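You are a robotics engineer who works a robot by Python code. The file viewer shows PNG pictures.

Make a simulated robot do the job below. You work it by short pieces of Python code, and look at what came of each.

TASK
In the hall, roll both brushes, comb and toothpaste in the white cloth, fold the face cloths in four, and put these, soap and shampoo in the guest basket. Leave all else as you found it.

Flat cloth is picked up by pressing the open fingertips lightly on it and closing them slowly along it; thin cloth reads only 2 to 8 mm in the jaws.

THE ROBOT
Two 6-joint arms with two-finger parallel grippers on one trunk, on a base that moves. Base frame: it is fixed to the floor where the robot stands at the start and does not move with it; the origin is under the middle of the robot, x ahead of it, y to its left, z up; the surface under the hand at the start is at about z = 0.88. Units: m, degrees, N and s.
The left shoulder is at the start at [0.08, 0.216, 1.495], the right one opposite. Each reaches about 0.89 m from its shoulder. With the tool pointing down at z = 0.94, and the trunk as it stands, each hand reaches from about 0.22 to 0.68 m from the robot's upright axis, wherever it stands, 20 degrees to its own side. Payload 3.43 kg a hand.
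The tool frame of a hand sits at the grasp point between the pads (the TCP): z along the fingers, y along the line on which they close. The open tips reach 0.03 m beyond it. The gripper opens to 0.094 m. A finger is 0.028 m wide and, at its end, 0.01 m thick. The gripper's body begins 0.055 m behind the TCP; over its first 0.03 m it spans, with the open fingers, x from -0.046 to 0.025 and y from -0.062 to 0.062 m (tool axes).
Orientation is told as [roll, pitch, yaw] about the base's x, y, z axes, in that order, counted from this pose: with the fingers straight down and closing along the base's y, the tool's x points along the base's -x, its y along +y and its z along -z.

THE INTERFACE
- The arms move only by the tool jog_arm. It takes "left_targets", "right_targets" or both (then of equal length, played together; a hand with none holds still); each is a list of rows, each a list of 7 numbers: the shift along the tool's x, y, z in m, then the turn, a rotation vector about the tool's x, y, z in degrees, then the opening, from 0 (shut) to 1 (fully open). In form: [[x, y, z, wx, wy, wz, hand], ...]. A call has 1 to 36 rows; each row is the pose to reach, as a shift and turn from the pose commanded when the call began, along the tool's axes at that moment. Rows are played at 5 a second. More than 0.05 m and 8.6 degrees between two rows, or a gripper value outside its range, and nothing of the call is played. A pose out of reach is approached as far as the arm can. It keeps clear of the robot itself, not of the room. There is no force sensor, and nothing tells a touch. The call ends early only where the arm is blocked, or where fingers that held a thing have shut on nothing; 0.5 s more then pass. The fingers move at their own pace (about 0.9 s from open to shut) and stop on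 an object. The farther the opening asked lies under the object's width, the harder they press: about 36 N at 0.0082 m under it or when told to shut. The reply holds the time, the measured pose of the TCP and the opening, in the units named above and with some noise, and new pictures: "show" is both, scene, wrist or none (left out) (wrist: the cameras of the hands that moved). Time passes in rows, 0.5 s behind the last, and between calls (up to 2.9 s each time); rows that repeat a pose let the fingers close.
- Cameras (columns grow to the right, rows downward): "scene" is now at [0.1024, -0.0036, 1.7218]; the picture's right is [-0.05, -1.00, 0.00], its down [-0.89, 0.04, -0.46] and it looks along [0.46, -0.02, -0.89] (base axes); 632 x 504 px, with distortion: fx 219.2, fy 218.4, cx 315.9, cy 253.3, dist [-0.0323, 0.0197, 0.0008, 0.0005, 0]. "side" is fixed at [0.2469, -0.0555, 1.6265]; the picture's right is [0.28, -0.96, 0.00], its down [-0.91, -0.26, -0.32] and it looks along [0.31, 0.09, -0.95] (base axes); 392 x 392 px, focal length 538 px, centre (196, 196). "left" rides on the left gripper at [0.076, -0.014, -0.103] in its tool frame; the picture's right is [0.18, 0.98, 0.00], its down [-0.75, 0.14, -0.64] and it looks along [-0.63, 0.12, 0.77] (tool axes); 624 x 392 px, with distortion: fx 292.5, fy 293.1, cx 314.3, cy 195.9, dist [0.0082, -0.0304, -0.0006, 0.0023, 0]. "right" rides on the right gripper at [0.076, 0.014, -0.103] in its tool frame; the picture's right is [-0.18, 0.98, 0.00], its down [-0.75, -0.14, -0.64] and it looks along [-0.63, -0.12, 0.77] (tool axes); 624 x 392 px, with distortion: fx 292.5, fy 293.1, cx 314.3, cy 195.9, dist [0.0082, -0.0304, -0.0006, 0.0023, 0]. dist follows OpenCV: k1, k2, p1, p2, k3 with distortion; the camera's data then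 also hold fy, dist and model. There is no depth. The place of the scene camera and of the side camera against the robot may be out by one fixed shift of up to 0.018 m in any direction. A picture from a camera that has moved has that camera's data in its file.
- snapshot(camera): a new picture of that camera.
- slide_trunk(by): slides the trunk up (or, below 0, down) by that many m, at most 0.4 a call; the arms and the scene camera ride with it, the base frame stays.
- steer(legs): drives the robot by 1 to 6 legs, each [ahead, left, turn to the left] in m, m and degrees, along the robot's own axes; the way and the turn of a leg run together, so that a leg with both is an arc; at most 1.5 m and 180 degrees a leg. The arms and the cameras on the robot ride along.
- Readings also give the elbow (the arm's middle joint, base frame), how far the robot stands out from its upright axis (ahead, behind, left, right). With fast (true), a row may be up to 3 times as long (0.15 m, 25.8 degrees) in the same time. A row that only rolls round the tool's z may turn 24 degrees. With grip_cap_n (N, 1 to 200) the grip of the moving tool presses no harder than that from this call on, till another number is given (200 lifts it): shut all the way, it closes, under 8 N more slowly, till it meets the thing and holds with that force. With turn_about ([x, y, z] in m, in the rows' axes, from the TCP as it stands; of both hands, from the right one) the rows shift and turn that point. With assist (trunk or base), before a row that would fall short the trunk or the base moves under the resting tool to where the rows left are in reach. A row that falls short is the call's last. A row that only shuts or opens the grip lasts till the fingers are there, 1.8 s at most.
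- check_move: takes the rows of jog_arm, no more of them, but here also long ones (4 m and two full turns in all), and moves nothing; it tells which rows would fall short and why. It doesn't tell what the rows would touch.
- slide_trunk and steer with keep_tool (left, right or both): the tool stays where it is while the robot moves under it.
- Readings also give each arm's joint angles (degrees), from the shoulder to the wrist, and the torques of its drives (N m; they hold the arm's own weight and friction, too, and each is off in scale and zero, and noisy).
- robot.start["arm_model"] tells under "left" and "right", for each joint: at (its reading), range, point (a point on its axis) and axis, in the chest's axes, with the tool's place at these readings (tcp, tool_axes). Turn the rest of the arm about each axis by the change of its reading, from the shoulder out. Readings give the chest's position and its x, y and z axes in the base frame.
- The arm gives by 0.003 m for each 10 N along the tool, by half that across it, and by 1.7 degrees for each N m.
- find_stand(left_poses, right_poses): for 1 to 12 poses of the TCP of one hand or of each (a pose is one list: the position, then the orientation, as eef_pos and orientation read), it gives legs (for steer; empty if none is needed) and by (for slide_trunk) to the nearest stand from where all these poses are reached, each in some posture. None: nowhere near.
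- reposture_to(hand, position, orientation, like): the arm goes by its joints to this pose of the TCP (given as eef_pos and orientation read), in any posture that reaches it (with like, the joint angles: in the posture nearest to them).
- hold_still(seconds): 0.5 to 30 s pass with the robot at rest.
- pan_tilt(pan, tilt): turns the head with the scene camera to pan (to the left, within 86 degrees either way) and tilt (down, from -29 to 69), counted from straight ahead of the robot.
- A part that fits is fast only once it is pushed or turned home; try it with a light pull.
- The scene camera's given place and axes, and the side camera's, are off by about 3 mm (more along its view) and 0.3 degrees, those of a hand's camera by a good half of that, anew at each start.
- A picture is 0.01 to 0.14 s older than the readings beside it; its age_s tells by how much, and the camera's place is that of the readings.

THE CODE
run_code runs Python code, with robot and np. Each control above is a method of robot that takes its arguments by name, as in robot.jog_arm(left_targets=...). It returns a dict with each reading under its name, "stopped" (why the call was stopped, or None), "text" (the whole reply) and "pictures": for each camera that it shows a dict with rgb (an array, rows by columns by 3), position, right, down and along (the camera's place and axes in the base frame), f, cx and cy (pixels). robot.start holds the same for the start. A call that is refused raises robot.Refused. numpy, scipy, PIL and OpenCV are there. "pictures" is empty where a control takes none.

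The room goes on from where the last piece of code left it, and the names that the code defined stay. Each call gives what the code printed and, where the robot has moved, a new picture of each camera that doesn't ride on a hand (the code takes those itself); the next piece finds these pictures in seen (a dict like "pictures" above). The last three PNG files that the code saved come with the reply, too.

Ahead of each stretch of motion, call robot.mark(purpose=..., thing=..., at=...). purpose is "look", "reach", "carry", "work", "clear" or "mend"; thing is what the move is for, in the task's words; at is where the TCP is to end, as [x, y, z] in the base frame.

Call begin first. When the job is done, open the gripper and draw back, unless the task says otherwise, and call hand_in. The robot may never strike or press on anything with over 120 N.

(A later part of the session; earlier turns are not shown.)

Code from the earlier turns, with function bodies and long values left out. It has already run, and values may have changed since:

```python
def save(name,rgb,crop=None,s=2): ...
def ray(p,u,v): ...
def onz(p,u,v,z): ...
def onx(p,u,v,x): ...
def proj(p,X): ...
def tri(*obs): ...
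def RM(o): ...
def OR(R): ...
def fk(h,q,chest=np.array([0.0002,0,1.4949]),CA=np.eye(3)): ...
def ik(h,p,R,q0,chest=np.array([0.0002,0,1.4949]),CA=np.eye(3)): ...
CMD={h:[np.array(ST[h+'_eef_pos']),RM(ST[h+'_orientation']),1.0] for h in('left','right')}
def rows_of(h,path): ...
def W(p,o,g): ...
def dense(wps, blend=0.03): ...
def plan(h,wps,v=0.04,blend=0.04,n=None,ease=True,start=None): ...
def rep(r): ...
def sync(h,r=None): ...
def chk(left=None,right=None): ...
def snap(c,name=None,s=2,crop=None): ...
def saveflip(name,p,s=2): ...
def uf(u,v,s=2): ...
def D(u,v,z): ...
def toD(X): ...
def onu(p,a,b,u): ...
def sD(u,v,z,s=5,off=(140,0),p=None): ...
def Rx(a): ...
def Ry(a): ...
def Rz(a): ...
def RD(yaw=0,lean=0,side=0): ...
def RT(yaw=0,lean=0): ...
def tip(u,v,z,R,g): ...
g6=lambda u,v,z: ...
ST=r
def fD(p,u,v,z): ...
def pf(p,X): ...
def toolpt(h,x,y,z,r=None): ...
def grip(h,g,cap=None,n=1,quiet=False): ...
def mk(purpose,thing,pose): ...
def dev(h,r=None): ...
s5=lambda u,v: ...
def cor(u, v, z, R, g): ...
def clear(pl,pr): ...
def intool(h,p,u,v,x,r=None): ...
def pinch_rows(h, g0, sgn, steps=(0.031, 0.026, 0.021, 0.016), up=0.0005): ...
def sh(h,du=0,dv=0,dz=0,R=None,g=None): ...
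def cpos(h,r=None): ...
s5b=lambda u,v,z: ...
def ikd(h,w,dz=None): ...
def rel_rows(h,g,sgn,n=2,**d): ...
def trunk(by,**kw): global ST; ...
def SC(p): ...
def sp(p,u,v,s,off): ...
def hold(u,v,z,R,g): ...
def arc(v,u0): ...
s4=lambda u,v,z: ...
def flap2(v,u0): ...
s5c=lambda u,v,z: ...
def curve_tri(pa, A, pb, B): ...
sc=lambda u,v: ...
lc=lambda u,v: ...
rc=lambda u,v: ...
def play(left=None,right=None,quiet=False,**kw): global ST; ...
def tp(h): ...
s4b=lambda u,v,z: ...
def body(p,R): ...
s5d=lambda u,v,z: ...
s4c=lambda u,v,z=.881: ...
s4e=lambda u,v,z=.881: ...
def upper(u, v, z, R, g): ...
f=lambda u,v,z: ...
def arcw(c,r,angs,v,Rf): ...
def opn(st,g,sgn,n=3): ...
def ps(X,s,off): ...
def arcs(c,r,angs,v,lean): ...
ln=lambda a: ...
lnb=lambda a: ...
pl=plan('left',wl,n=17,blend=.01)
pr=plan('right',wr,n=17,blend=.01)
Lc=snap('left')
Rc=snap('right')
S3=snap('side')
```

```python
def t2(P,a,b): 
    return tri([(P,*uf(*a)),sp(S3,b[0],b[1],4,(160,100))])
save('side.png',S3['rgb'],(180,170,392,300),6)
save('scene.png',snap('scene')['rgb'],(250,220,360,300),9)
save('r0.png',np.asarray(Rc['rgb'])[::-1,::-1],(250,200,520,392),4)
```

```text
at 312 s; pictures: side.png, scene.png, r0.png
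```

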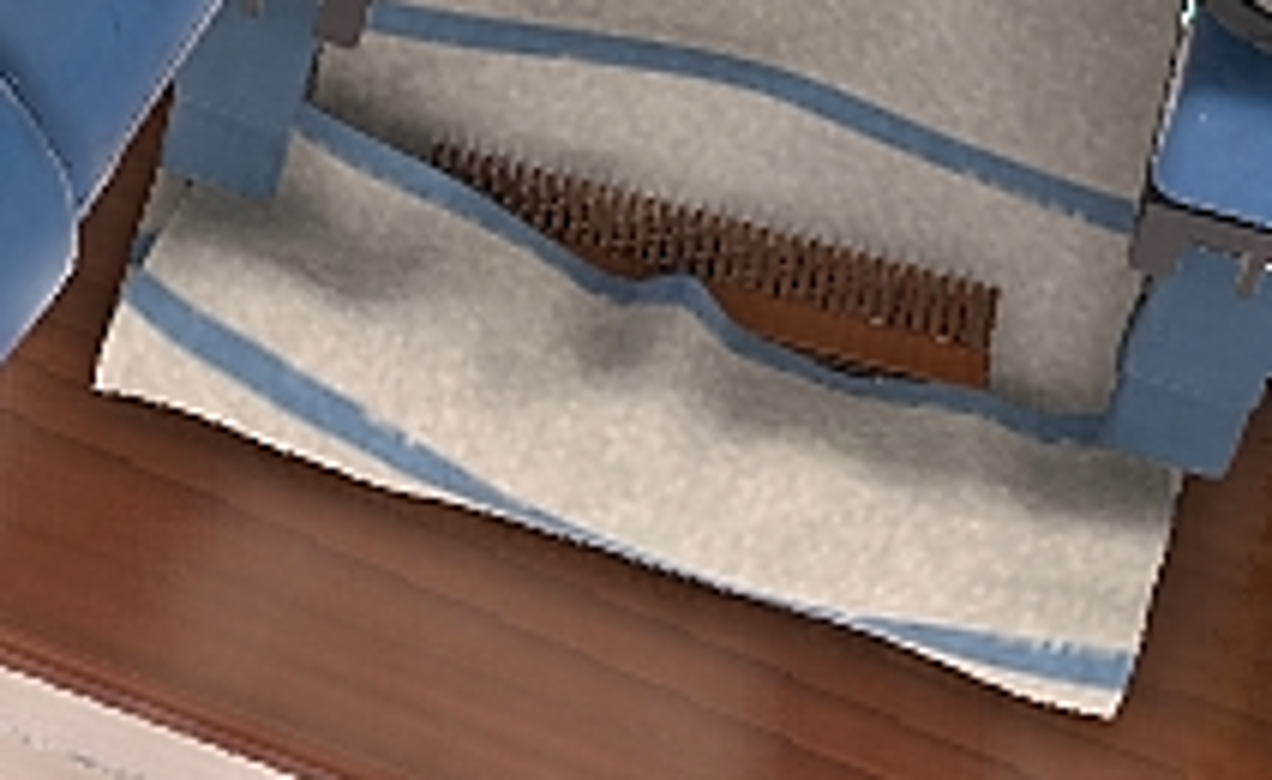

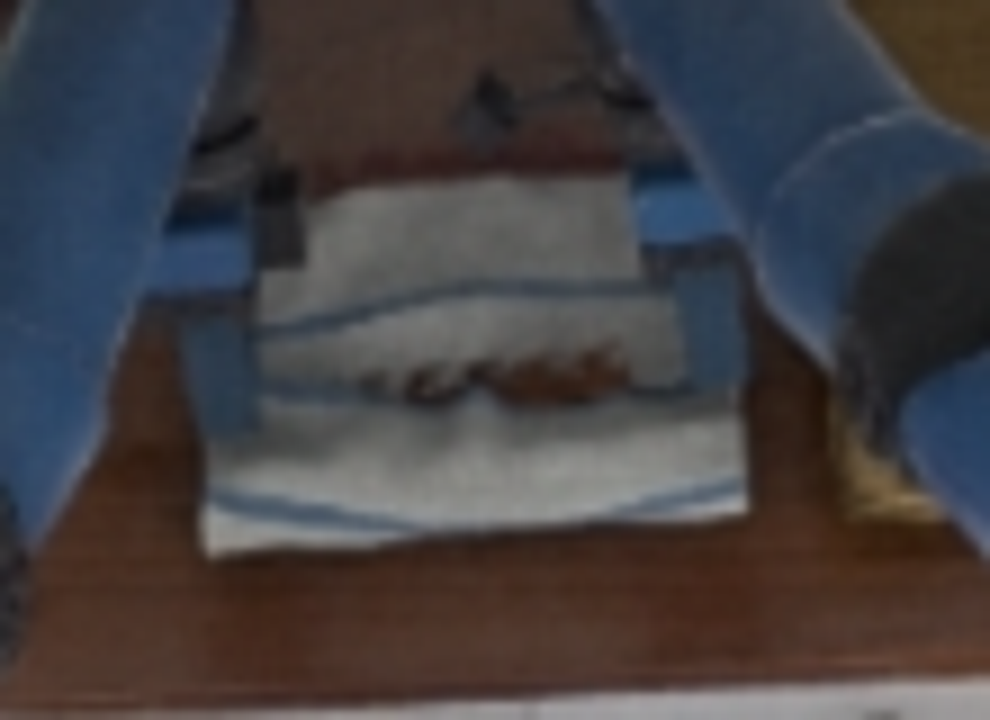

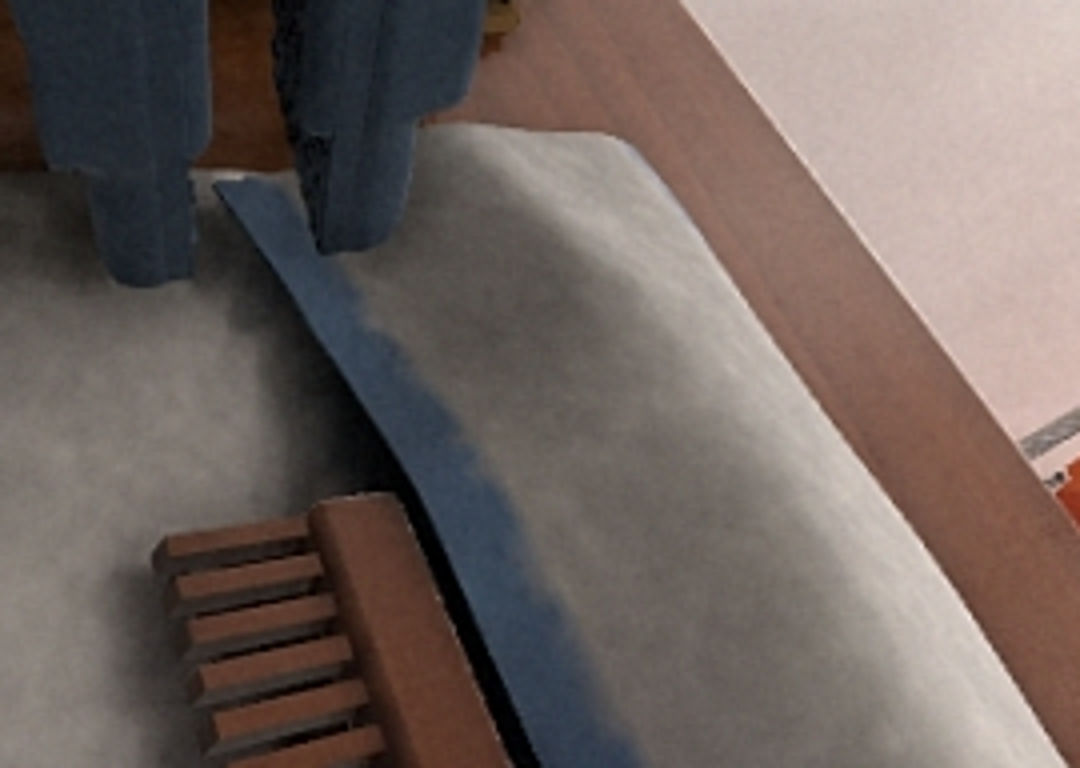

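```python
s6=lambda u,v,z=.881:toD(onz(*sp(S3,u,v,6,(180,170)),z)).round(4)
def r4(u,v): return (Rc,623-(250+(u+.5)/4-.5),391-(200+(v+.5)/4-.5))
for n,a,b in [('comb tooth R',(163,538),(1000,291)),('comb spine R',(396,495),(990,386))]:
    X,e=tri(r4(*a),sp(S3,*b,6,(180,170))); print(n,toD(X).round(4),e)
print('comb tooth L',s6(440,145,.888),s6(440,145,.895))
for q in [(305,105),(450,180),(610,278),(680,280),(850,375),(1050,415)]: print('hem',s6(*q,.898))
for q in [(97,385),(400,490),(700,575),(1112,716)]: print('fold',s6(*q,.889))
for q in [(380,18),(740,68),(1130,212)]: print('s3',s6(*q,.882))
print('Rcorner',toD(onz(*r4(215,185),.886)))
```

```text
comb tooth R [ 0.1602 -0.4534  0.8838] [0.0015, 0.0015]
comb spine R [ 0.1345 -0.4555  0.8887] [0.0004, 0.0004]
comb tooth L [ 0.1465 -0.3146  0.888 ] [ 0.1439 -0.3147  0.895 ]
hem [ 0.1412 -0.2812  0.898 ]
hem [ 0.1353 -0.3197  0.898 ]
hem [ 0.1253 -0.3627  0.898 ]
hem [ 0.1306 -0.3783  0.898 ]
hem [ 0.1223 -0.4222  0.898 ]
hem [ 0.1292 -0.4683  0.898 ]
fold [ 0.0611 -0.2578  0.889 ]
fold [ 0.0621 -0.3328  0.889 ]
fold [ 0.0672 -0.4042  0.889 ]
fold [ 0.0688 -0.5016  0.889 ]
s3 [ 0.175 -0.29   0.882]
s3 [ 0.1934 -0.3773  0.882 ]
s3 [ 0.1906 -0.4765  0.882 ]
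Rcorner [ 0.1444 -0.5007  0.886 ]
at 312 s; pictures: none, as the robot has not moved
```

```python
R9=RD(-90,0)
wl=[sh('left',du=.012,dz=.001),tip(.17,-.28,.915,RD(-89,-15),.026),tip(.228,-.318,.905,R9,.038)]
wr=[sh('right',du=.012,dz=.001),tip(.185,-.492,.915,RD(-90,-15,-6),.026),tip(.24,-.480,.905,R9,.038)]
pl=plan('left',wl,n=8,blend=.012); pr=plan('right',wr,n=8,blend=.012)
chk(pl+[tip(.228,-.318,.878,R9,.038)],pr+[tip(.24,-.48,.878,R9,.038)]); print(clear(pl,pr))
print([round(toD(p[0]-.205*p[1][:,2])[0],3) for p in pr],[body(*b[:2])[:,1].min() for b in pr])
print(ikd('left',tip(.228,-.318,.878,R9,.038)),ikd('right',tip(.24,-.48,.878,R9,.038)))
```

```text
9 rows; every row is in reach
[0.091 0.087 0.082 0.075 0.066 0.056 0.048 0.045]
[np.float64(0.254), np.float64(0.253), np.float64(0.248), np.float64(0.245), np.float64(0.244), np.float64(0.242), np.float64(0.241), np.float64(0.24)] [np.float64(-0.534), np.float64(-0.533), np.float64(-0.531), np.float64(-0.53), np.float64(-0.529), np.float64(-0.527), np.float64(-0.526), np.float64(-0.526)]
(np.True_, array([-14.9,  32. ,   0. ,  45.6,  -0. , -77.6, -75.2]), array([-0.06, -0.24,  1.22])) (np.True_, array([-14.5,  35.2,   0. ,  40. ,   0. , -75.2, 104.6]), array([-0.05, -0.55,  1.23]))
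at 312 s; pictures: scene, side
```

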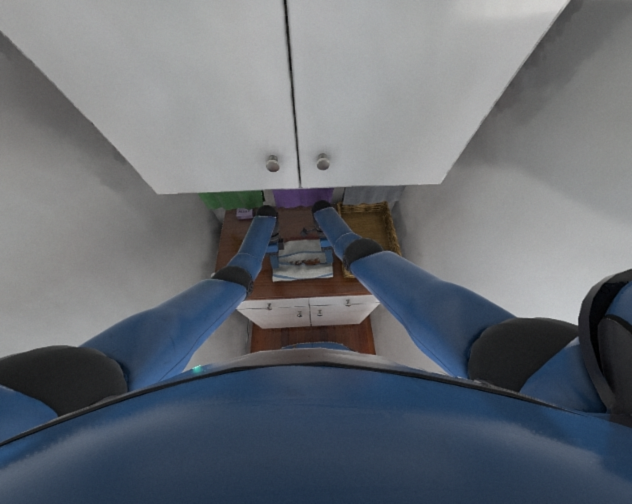

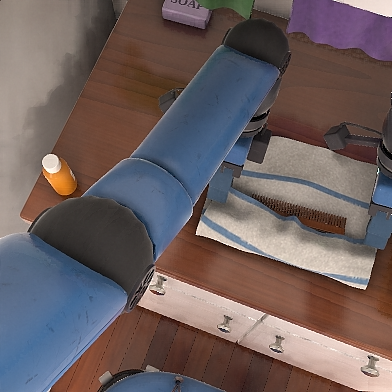

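```python
mk('reach','white cloth',pl[-1])
play(left=pl,right=pr,quiet=True)
print(dev('left'),dev('right'),ST['left_width'],ST['right_width'])
Lc=snap('left'); Rc=snap('right'); saveflip('l0.png',Lc); saveflip('r0.png',Rc); S3=snap('side'); save('side.png',S3['rgb'],(160,100,392,350),4)
```

```text
(array([ 0.3067, -0.2778, -0.7   ]), array([-0.1,  0.1,  0.1])) (array([-0.4742,  0.5096,  2.3   ]), array([-0. , -0.1, -0.1])) 0.0371 0.0367
at 314 s; pictures: scene, side, l0.png, r0.png, side.png
```

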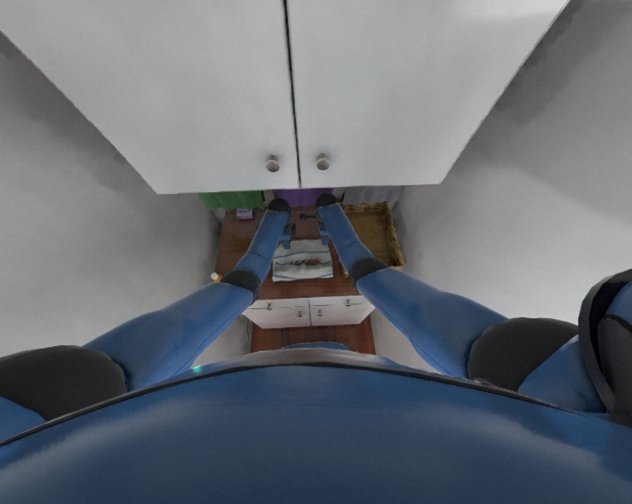

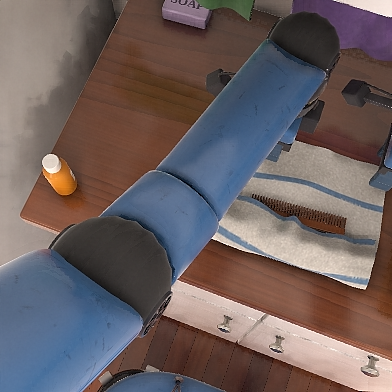

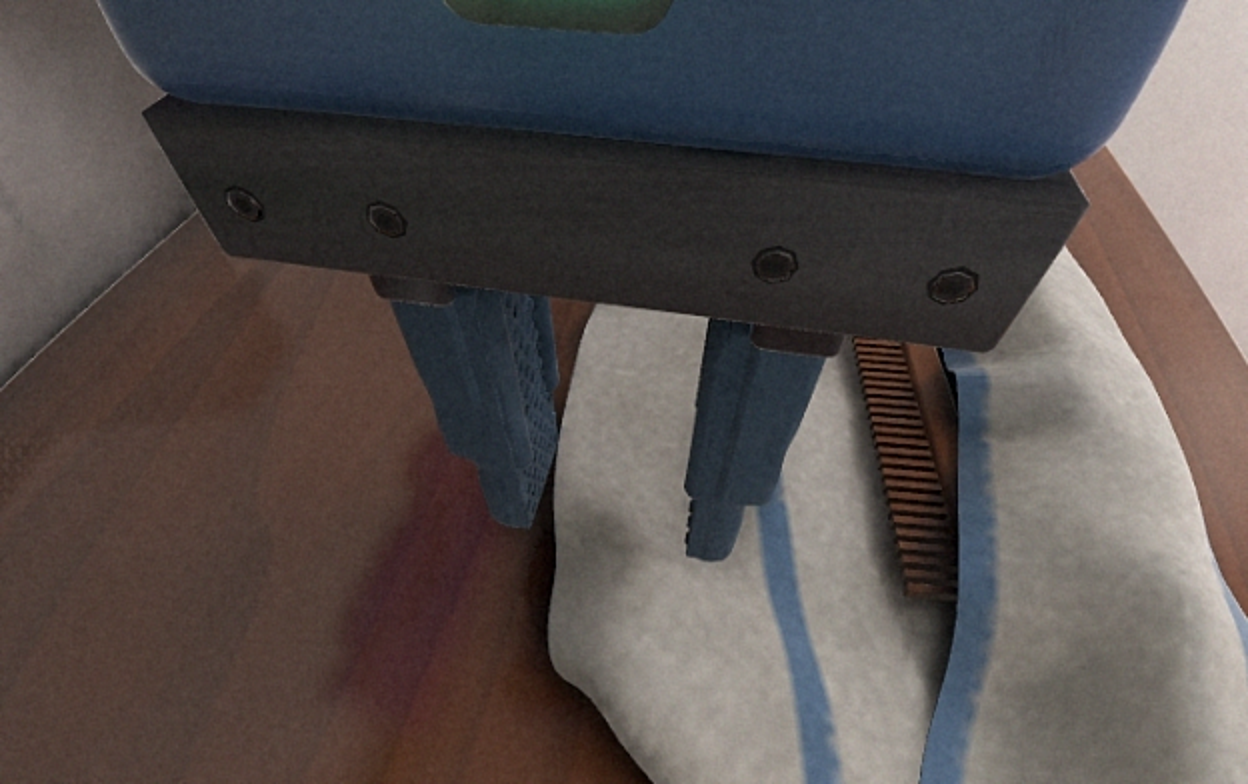

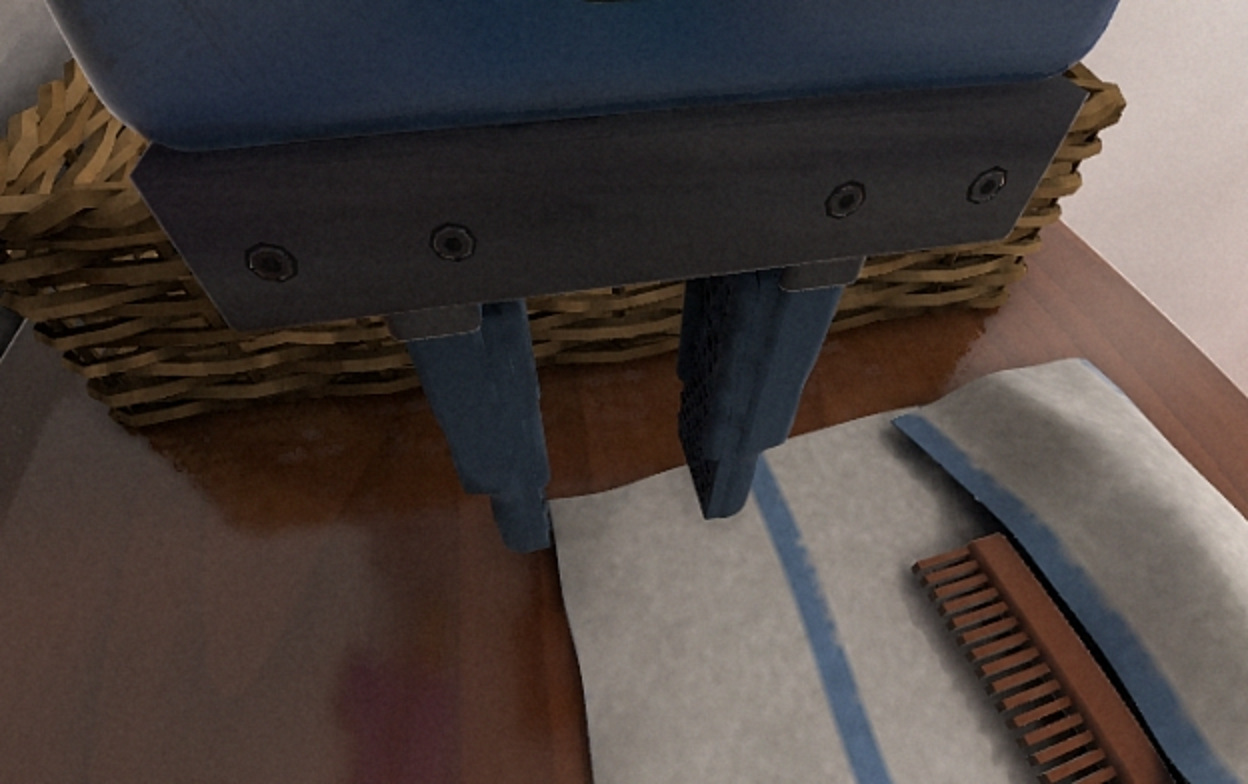

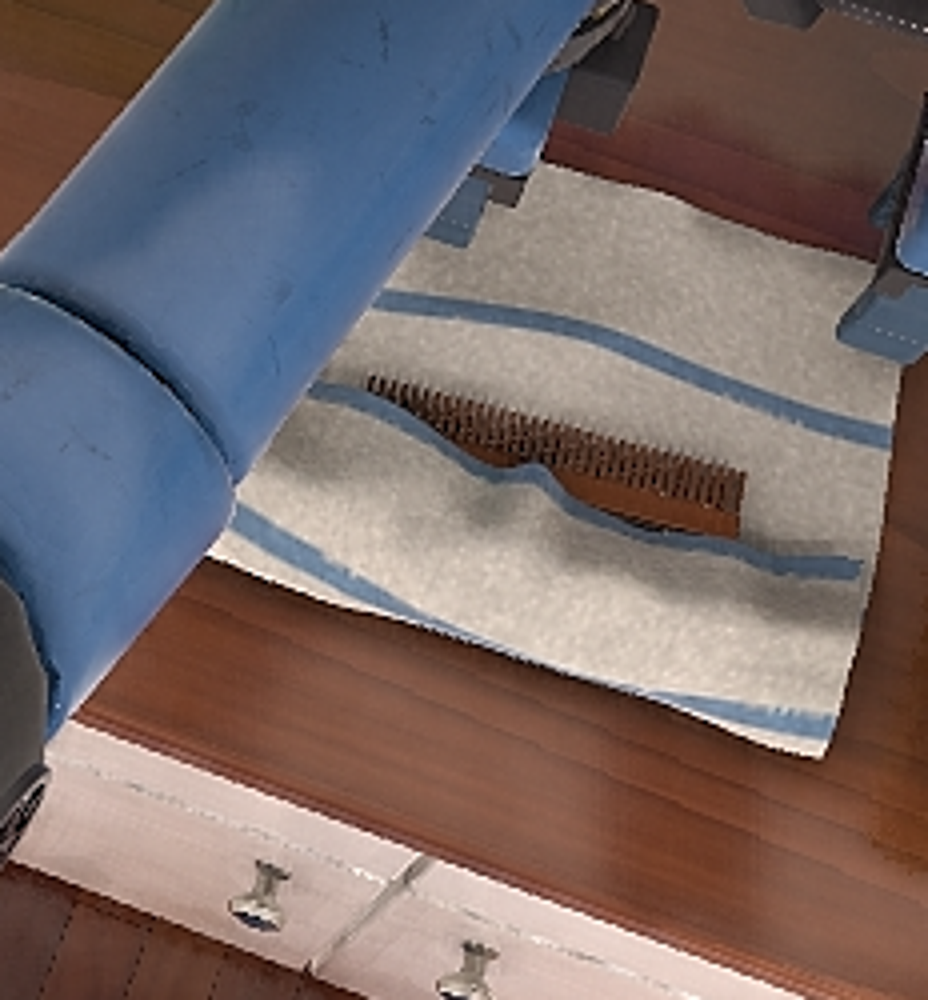

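```python
print([fD(Rc,a,b,z).round(4) for a,b,z in [(552,500,.881),(572,640,.881),(592,780,.881),(916,568,.884),(1040,775,.884)]])
print([fD(Lc,a,b,z).round(4) for a,b,z in [(550,640,.883),(555,480,.882),(590,315,.882),(650,780,.883),(906,596,.886),(857,345,.885)]])
wr=[tip(.205,-.447,.897,R9,.037),tip(.196,-.443,.8815,R9,.037)]
wl=[tip(.232,-.284,.905,R9,.037)]
pr=plan('right',wr,n=5,blend=.008); pl=plan('left',wl,n=3)
print(clear(pl,pr))
mk('reach','comb',pr[-1])
play(left=pl,right=pr,quiet=True)
print(dev('left'),dev('right'))
Rc=snap('right'); saveflip('r0.png',Rc)
```

```text
[array([ 0.2571, -0.4949,  0.881 ]), array([ 0.2567, -0.4529,  0.881 ]), array([ 0.2564, -0.4215,  0.881 ]), array([ 0.16  , -0.4529,  0.884 ]), array([ 0.156 , -0.4013,  0.884 ])]
[array([ 0.2399, -0.2851,  0.883 ]), array([ 0.2508, -0.331 ,  0.882 ]), array([ 0.2563, -0.405 ,  0.882 ]), array([ 0.2106, -0.2604,  0.883 ]), array([ 0.1513, -0.312 ,  0.886 ]), array([ 0.1569, -0.4048,  0.885 ])]
[0.049 0.048 0.051 0.051 0.052]
(array([ 0.3539, -0.078 , -0.7   ]), array([-0.1,  0.2,  0.1])) (array([-0.3729,  0.5224,  2.1   ]), array([-0. , -0.1, -0.1]))
at 315 s; pictures: scene, side, r0.png
```

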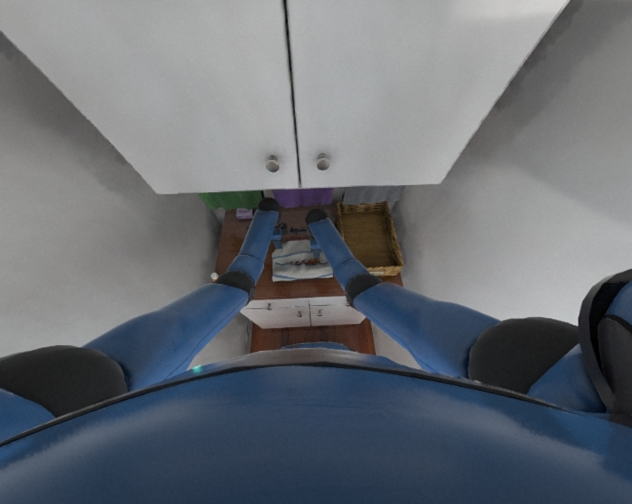

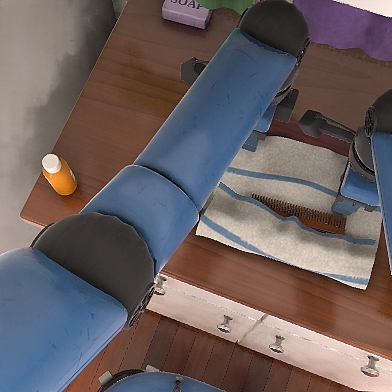

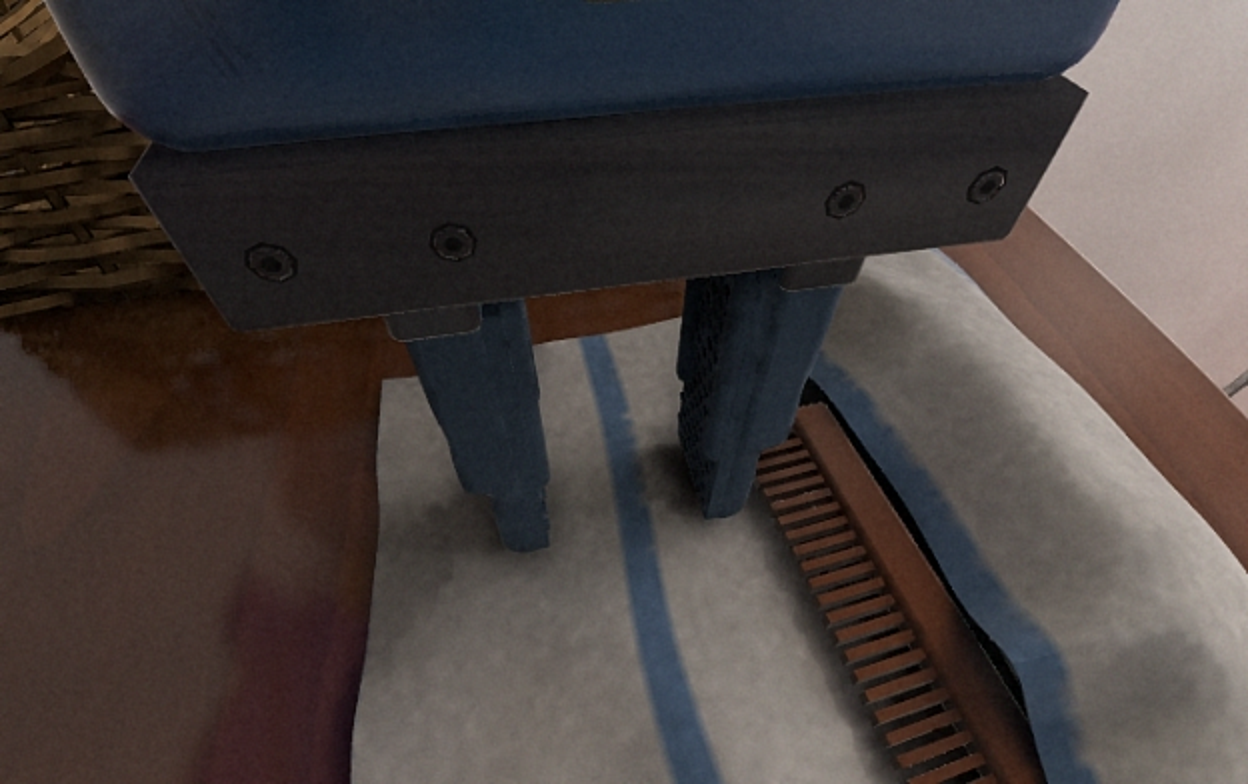

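```python
pr=plan('right',[tip(.168,-.443,.8815,R9,.037)],n=8)
mk('work','comb',pr[-1])
play(right=pr,quiet=True)
print(dev('right'))
Lc=snap('left'); Rc=snap('right'); saveflip('l0.png',Lc); saveflip('r0.png',Rc); S3=snap('side'); save('side.png',S3['rgb'],(160,100,392,350),4)
```

```text
(array([0.5156, 0.9909, 1.7   ]), array([-0. , -0.1, -0.1]))
at 317 s; pictures: scene, side, l0.png, r0.png, side.png
```

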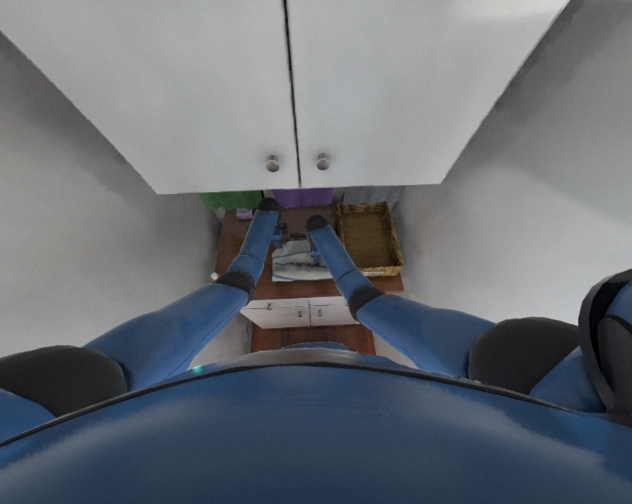

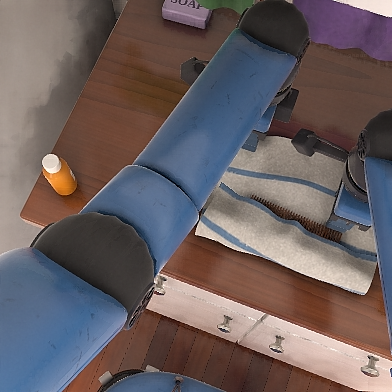

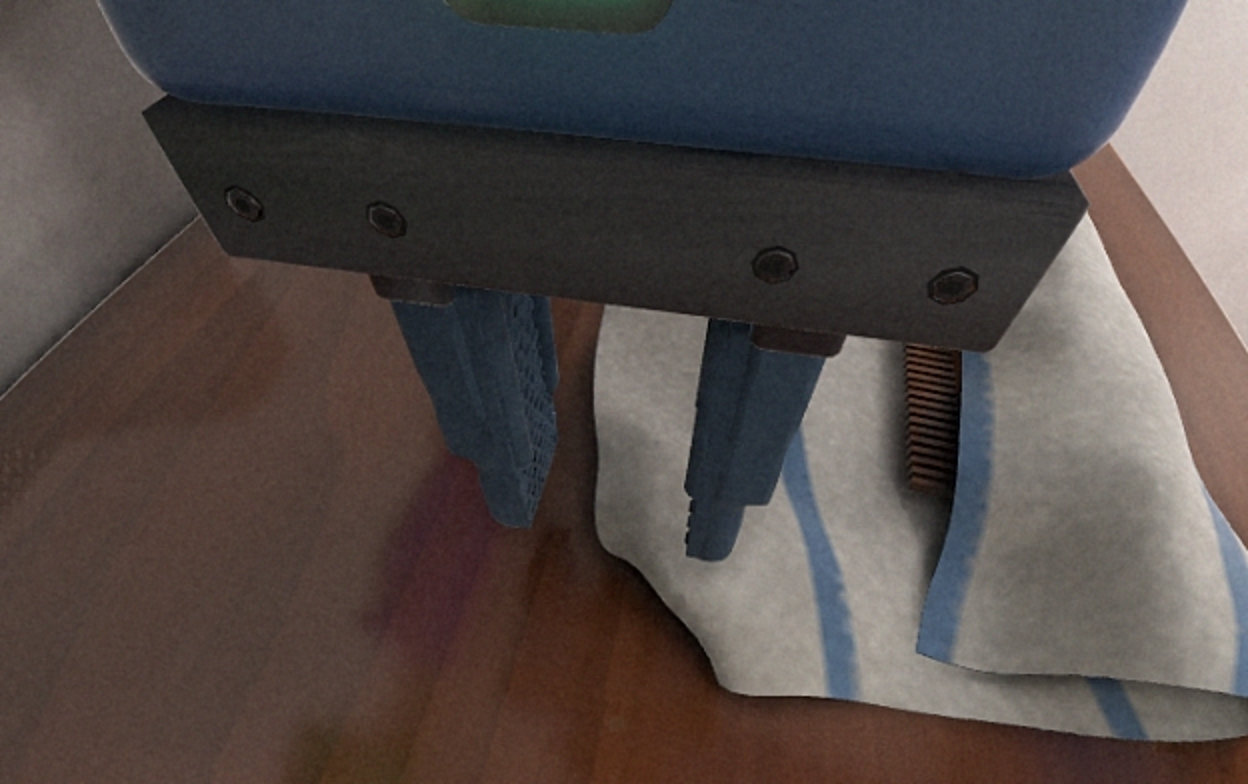

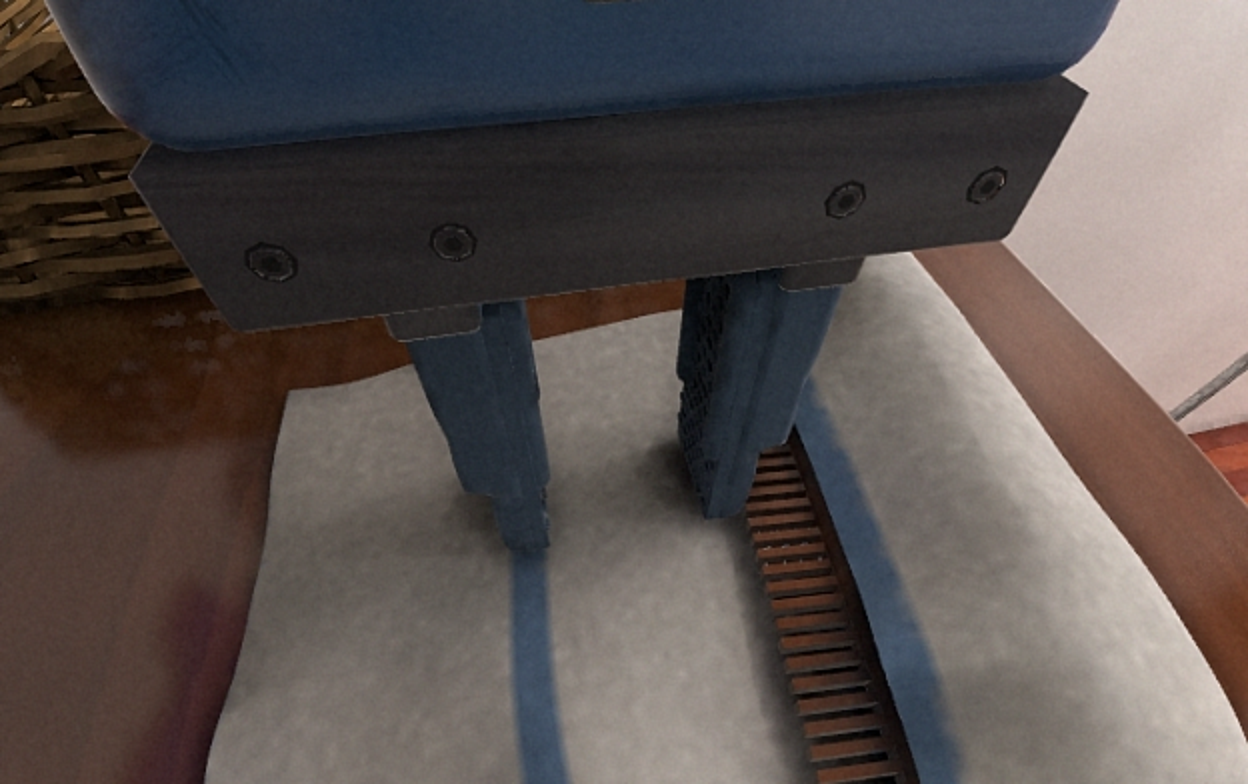

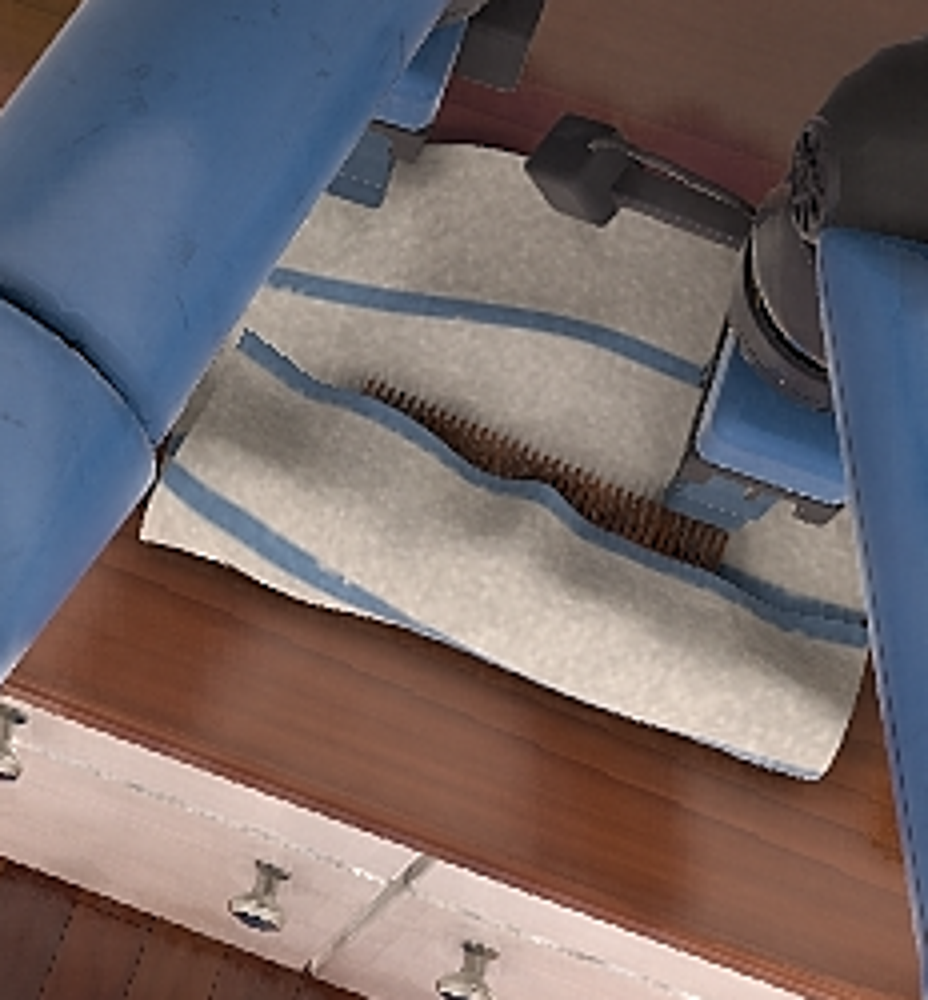

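```python
print([fD(Rc,a,b,z).round(4) for a,b,z in [(288,392,.881),(270,520,.881),(240,660,.881),(206,780,.881),(750,515,.884),(818,775,.884)]])
print([fD(Lc,a,b,z).round(4) for a,b,z in [(598,535,.884),(597,450,.882),(595,380,.882),(602,315,.882),(720,688,.884),(910,485,.886),(918,652,.884),(845,697,.881)]])
for q in [(142,538),(330,606),(560,692),(820,778)]: print('fold',s4e(*q,.889))
for q in [(245,332),(330,385),(490,475),(620,532),(720,572),(860,622)]: print('hem',s4e(*q,.897))
for q in [(430,143),(480,146),(520,152),(640,190),(740,238)]: print('far',s4e(*q,.882))
```

```text
[array([ 0.2593, -0.4951,  0.881 ]), array([ 0.2567, -0.4515,  0.881 ]), array([ 0.2571, -0.4172,  0.881 ]), array([ 0.2594, -0.3945,  0.881 ]), array([ 0.1375, -0.4284,  0.884 ]), array([ 0.1425, -0.3735,  0.884 ])]
[array([ 0.2378, -0.2806,  0.884 ]), array([ 0.2445, -0.31  ,  0.882 ]), array([ 0.2513, -0.3386,  0.882 ]), array([ 0.2557, -0.3717,  0.882 ]), array([ 0.201 , -0.2474,  0.884 ]), array([ 0.1499, -0.3127,  0.886 ]), array([ 0.153 , -0.2646,  0.884 ]), array([ 0.1706, -0.2517,  0.881 ])]
fold [ 0.0603 -0.2571  0.889 ]
fold [ 0.0602 -0.3273  0.889 ]
fold [ 0.0592 -0.4115  0.889 ]
fold [ 0.0618 -0.5031  0.889 ]
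hem [ 0.1432 -0.2659  0.897 ]
hem [ 0.1347 -0.3012  0.897 ]
hem [ 0.1226 -0.365   0.897 ]
hem [ 0.1186 -0.4139  0.897 ]
hem [ 0.1169 -0.4505  0.897 ]
hem [ 0.1167 -0.5005  0.897 ]
far [ 0.2453 -0.305   0.882 ]
far [ 0.2507 -0.3231  0.882 ]
far [ 0.2536 -0.3381  0.882 ]
far [ 0.2544 -0.3852  0.882 ]
far [ 0.2486 -0.4257  0.882 ]
at 317 s; pictures: none, as the robot has not moved
```

```python
wr=[tip(.171,-.443,.888,R9,.038),tip(.205,-.465,.897,R9,.038),tip(.237,-.480,.893,R9,.038),tip(.237,-.480,.8773,R9,.038)]
wl=[tip(.229,-.30,.903,R9,.038),tip(.227,-.318,.893,R9,.038),tip(.227,-.318,.8792,R9,.038)]
pr=plan('right',wr,n=8,blend=.006); pl=[tuple(CMD['left'])]*3+plan('left',wl,n=5,blend=.006)
print(clear(pl,pr))
mk('reach','white cloth',pr[-1])
play(left=pl,right=pr,quiet=True,grip_cap_n=20)
print(dev('left'),dev('right'))
play(left=pinch_rows('left',.038,-1),right=pinch_rows('right',.038,-1),quiet=True)
print(dev('left'),dev('right'),ST['left_width'],ST['right_width'],tp('left'),tp('right'))
Lc=snap('left'); Rc=snap('right'); saveflip('l0.png',Lc); saveflip('r0.png',Rc); S3=snap('side'); save('side.png',S3['rgb'],(160,100,392,350),4)
```

```text
[0.064 0.067 0.065 0.06  0.05  0.046 0.044 0.044]
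(array([ 0.7009, -0.223 ,  1.8   ]), array([-0.1,  0. ,  0.2])) (array([-0.1666,  0.3072,  4.    ]), array([-0. , -0.2, -0.1]))
(array([ 0.4565, -0.2411,  1.3   ]), array([-0.2,  0. ,  0.1])) (array([-0.8323,  0.5583,  3.4   ]), array([-0. , -0.3, -0. ])) 0.0074 0.0 [ 0.211  -0.318   0.8797] [ 0.221  -0.48    0.8778]
at 321 s; pictures: scene, side, l0.png, r0.png, side.png
```

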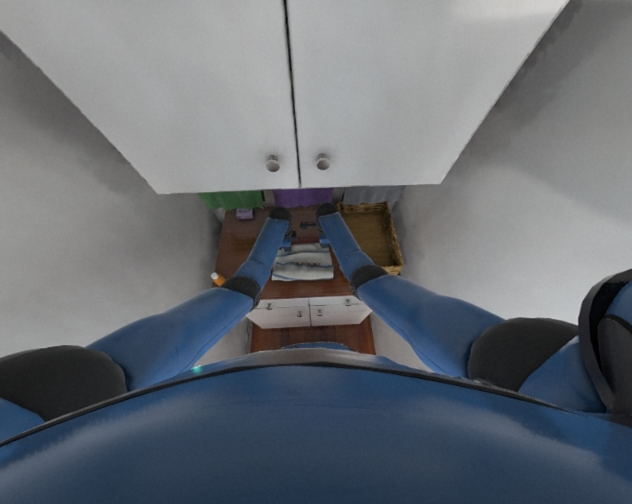

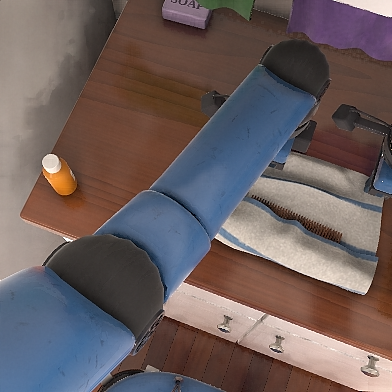

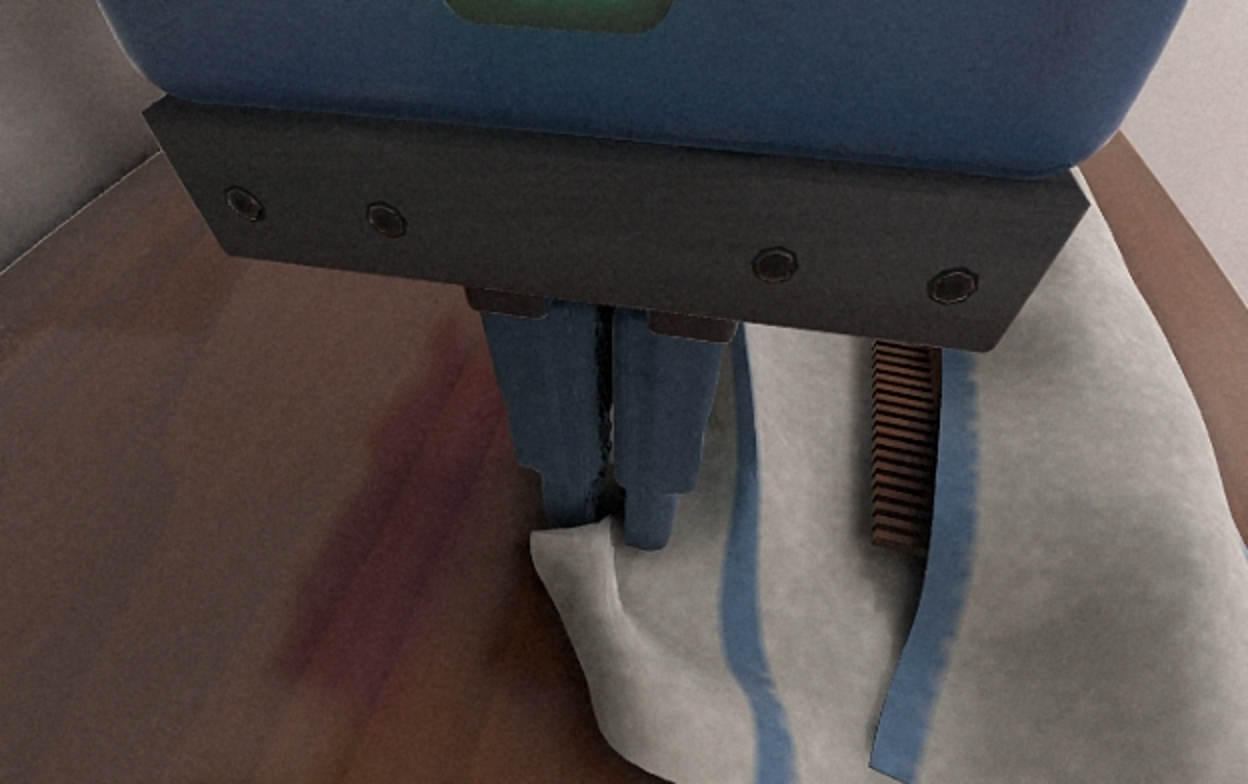

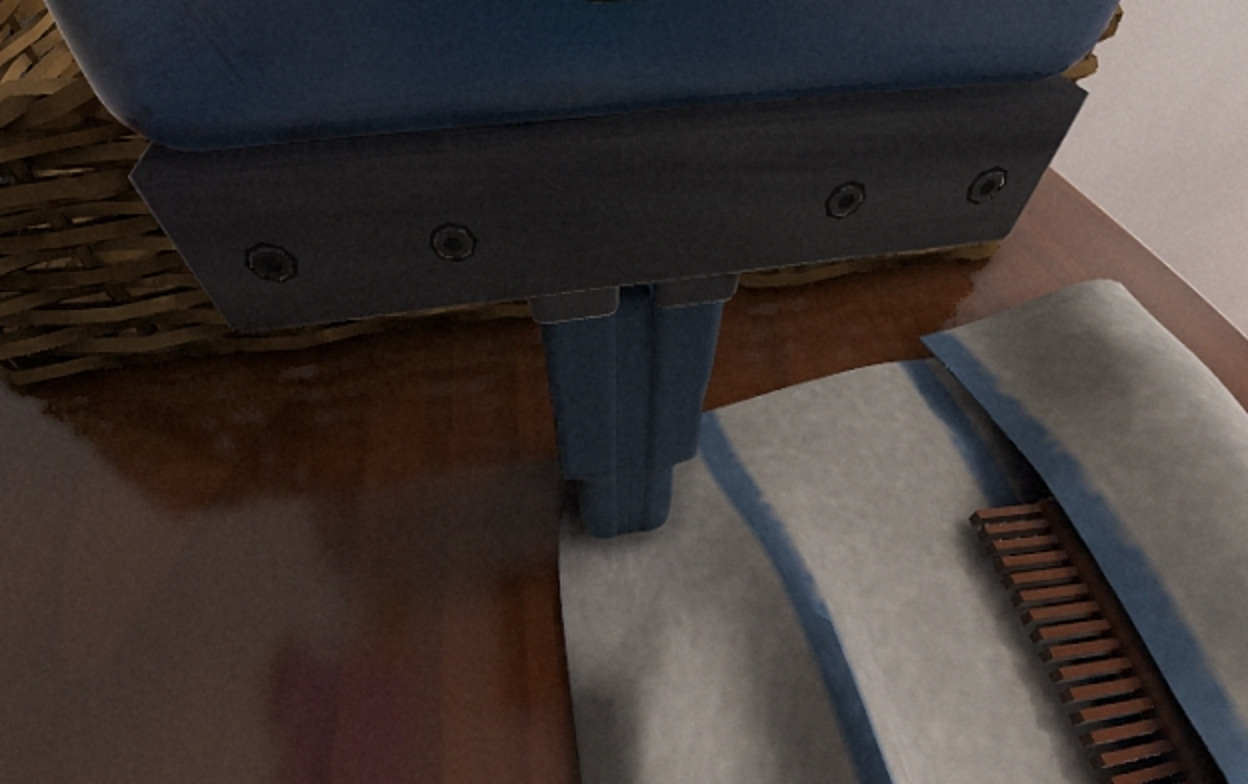

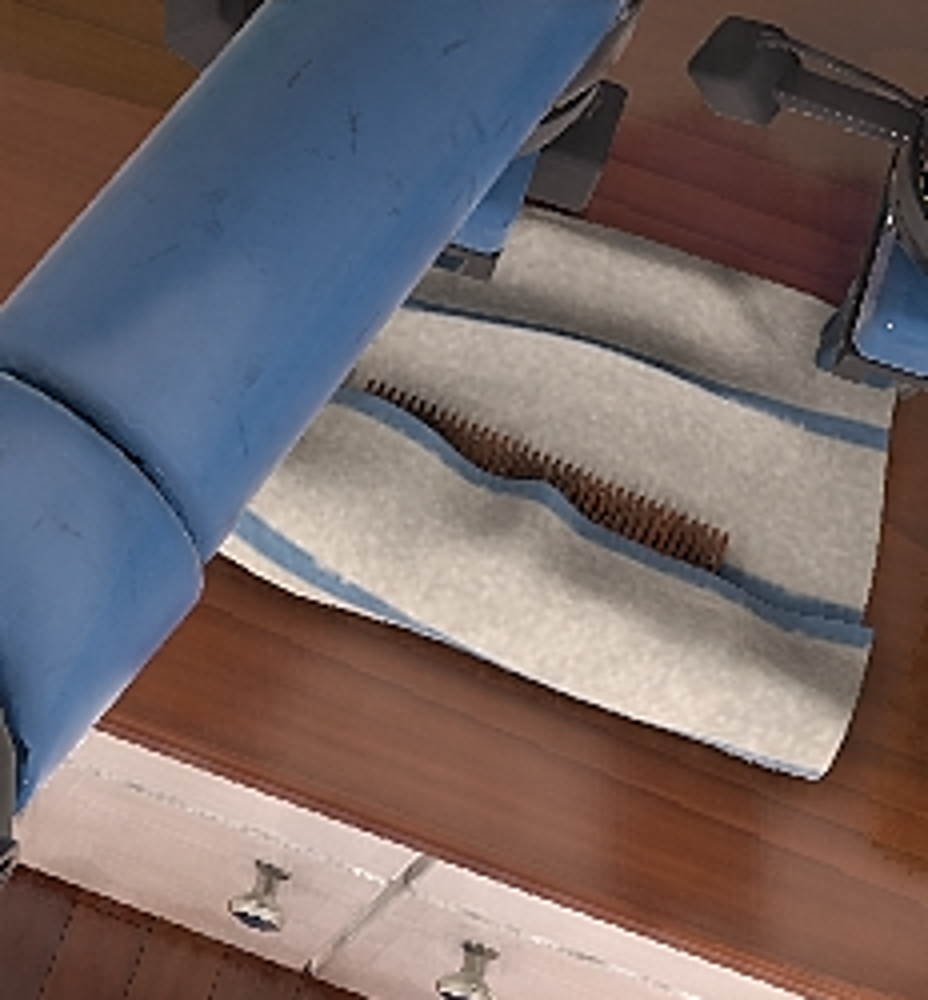

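```python
pr=plan('right',[tip(.221,-.480,.890,R9,0.004),tip(.222,-.480,.893,R9,.042)],n=4,blend=.003)
mk('mend','white cloth',pr[-1])
play(right=pr,quiet=True)
print(dev('right'),ST['right_width'])
Rc=snap('right'); saveflip('r0.png',Rc); S3=snap('side'); save('side.png',S3['rgb'],(160,100,392,350),4)
```

```text
(array([-0.4288,  0.5636,  2.1   ]), array([-0. , -0.3, -0. ])) 0.0417
at 322 s; pictures: scene, side, r0.png, side.png
```

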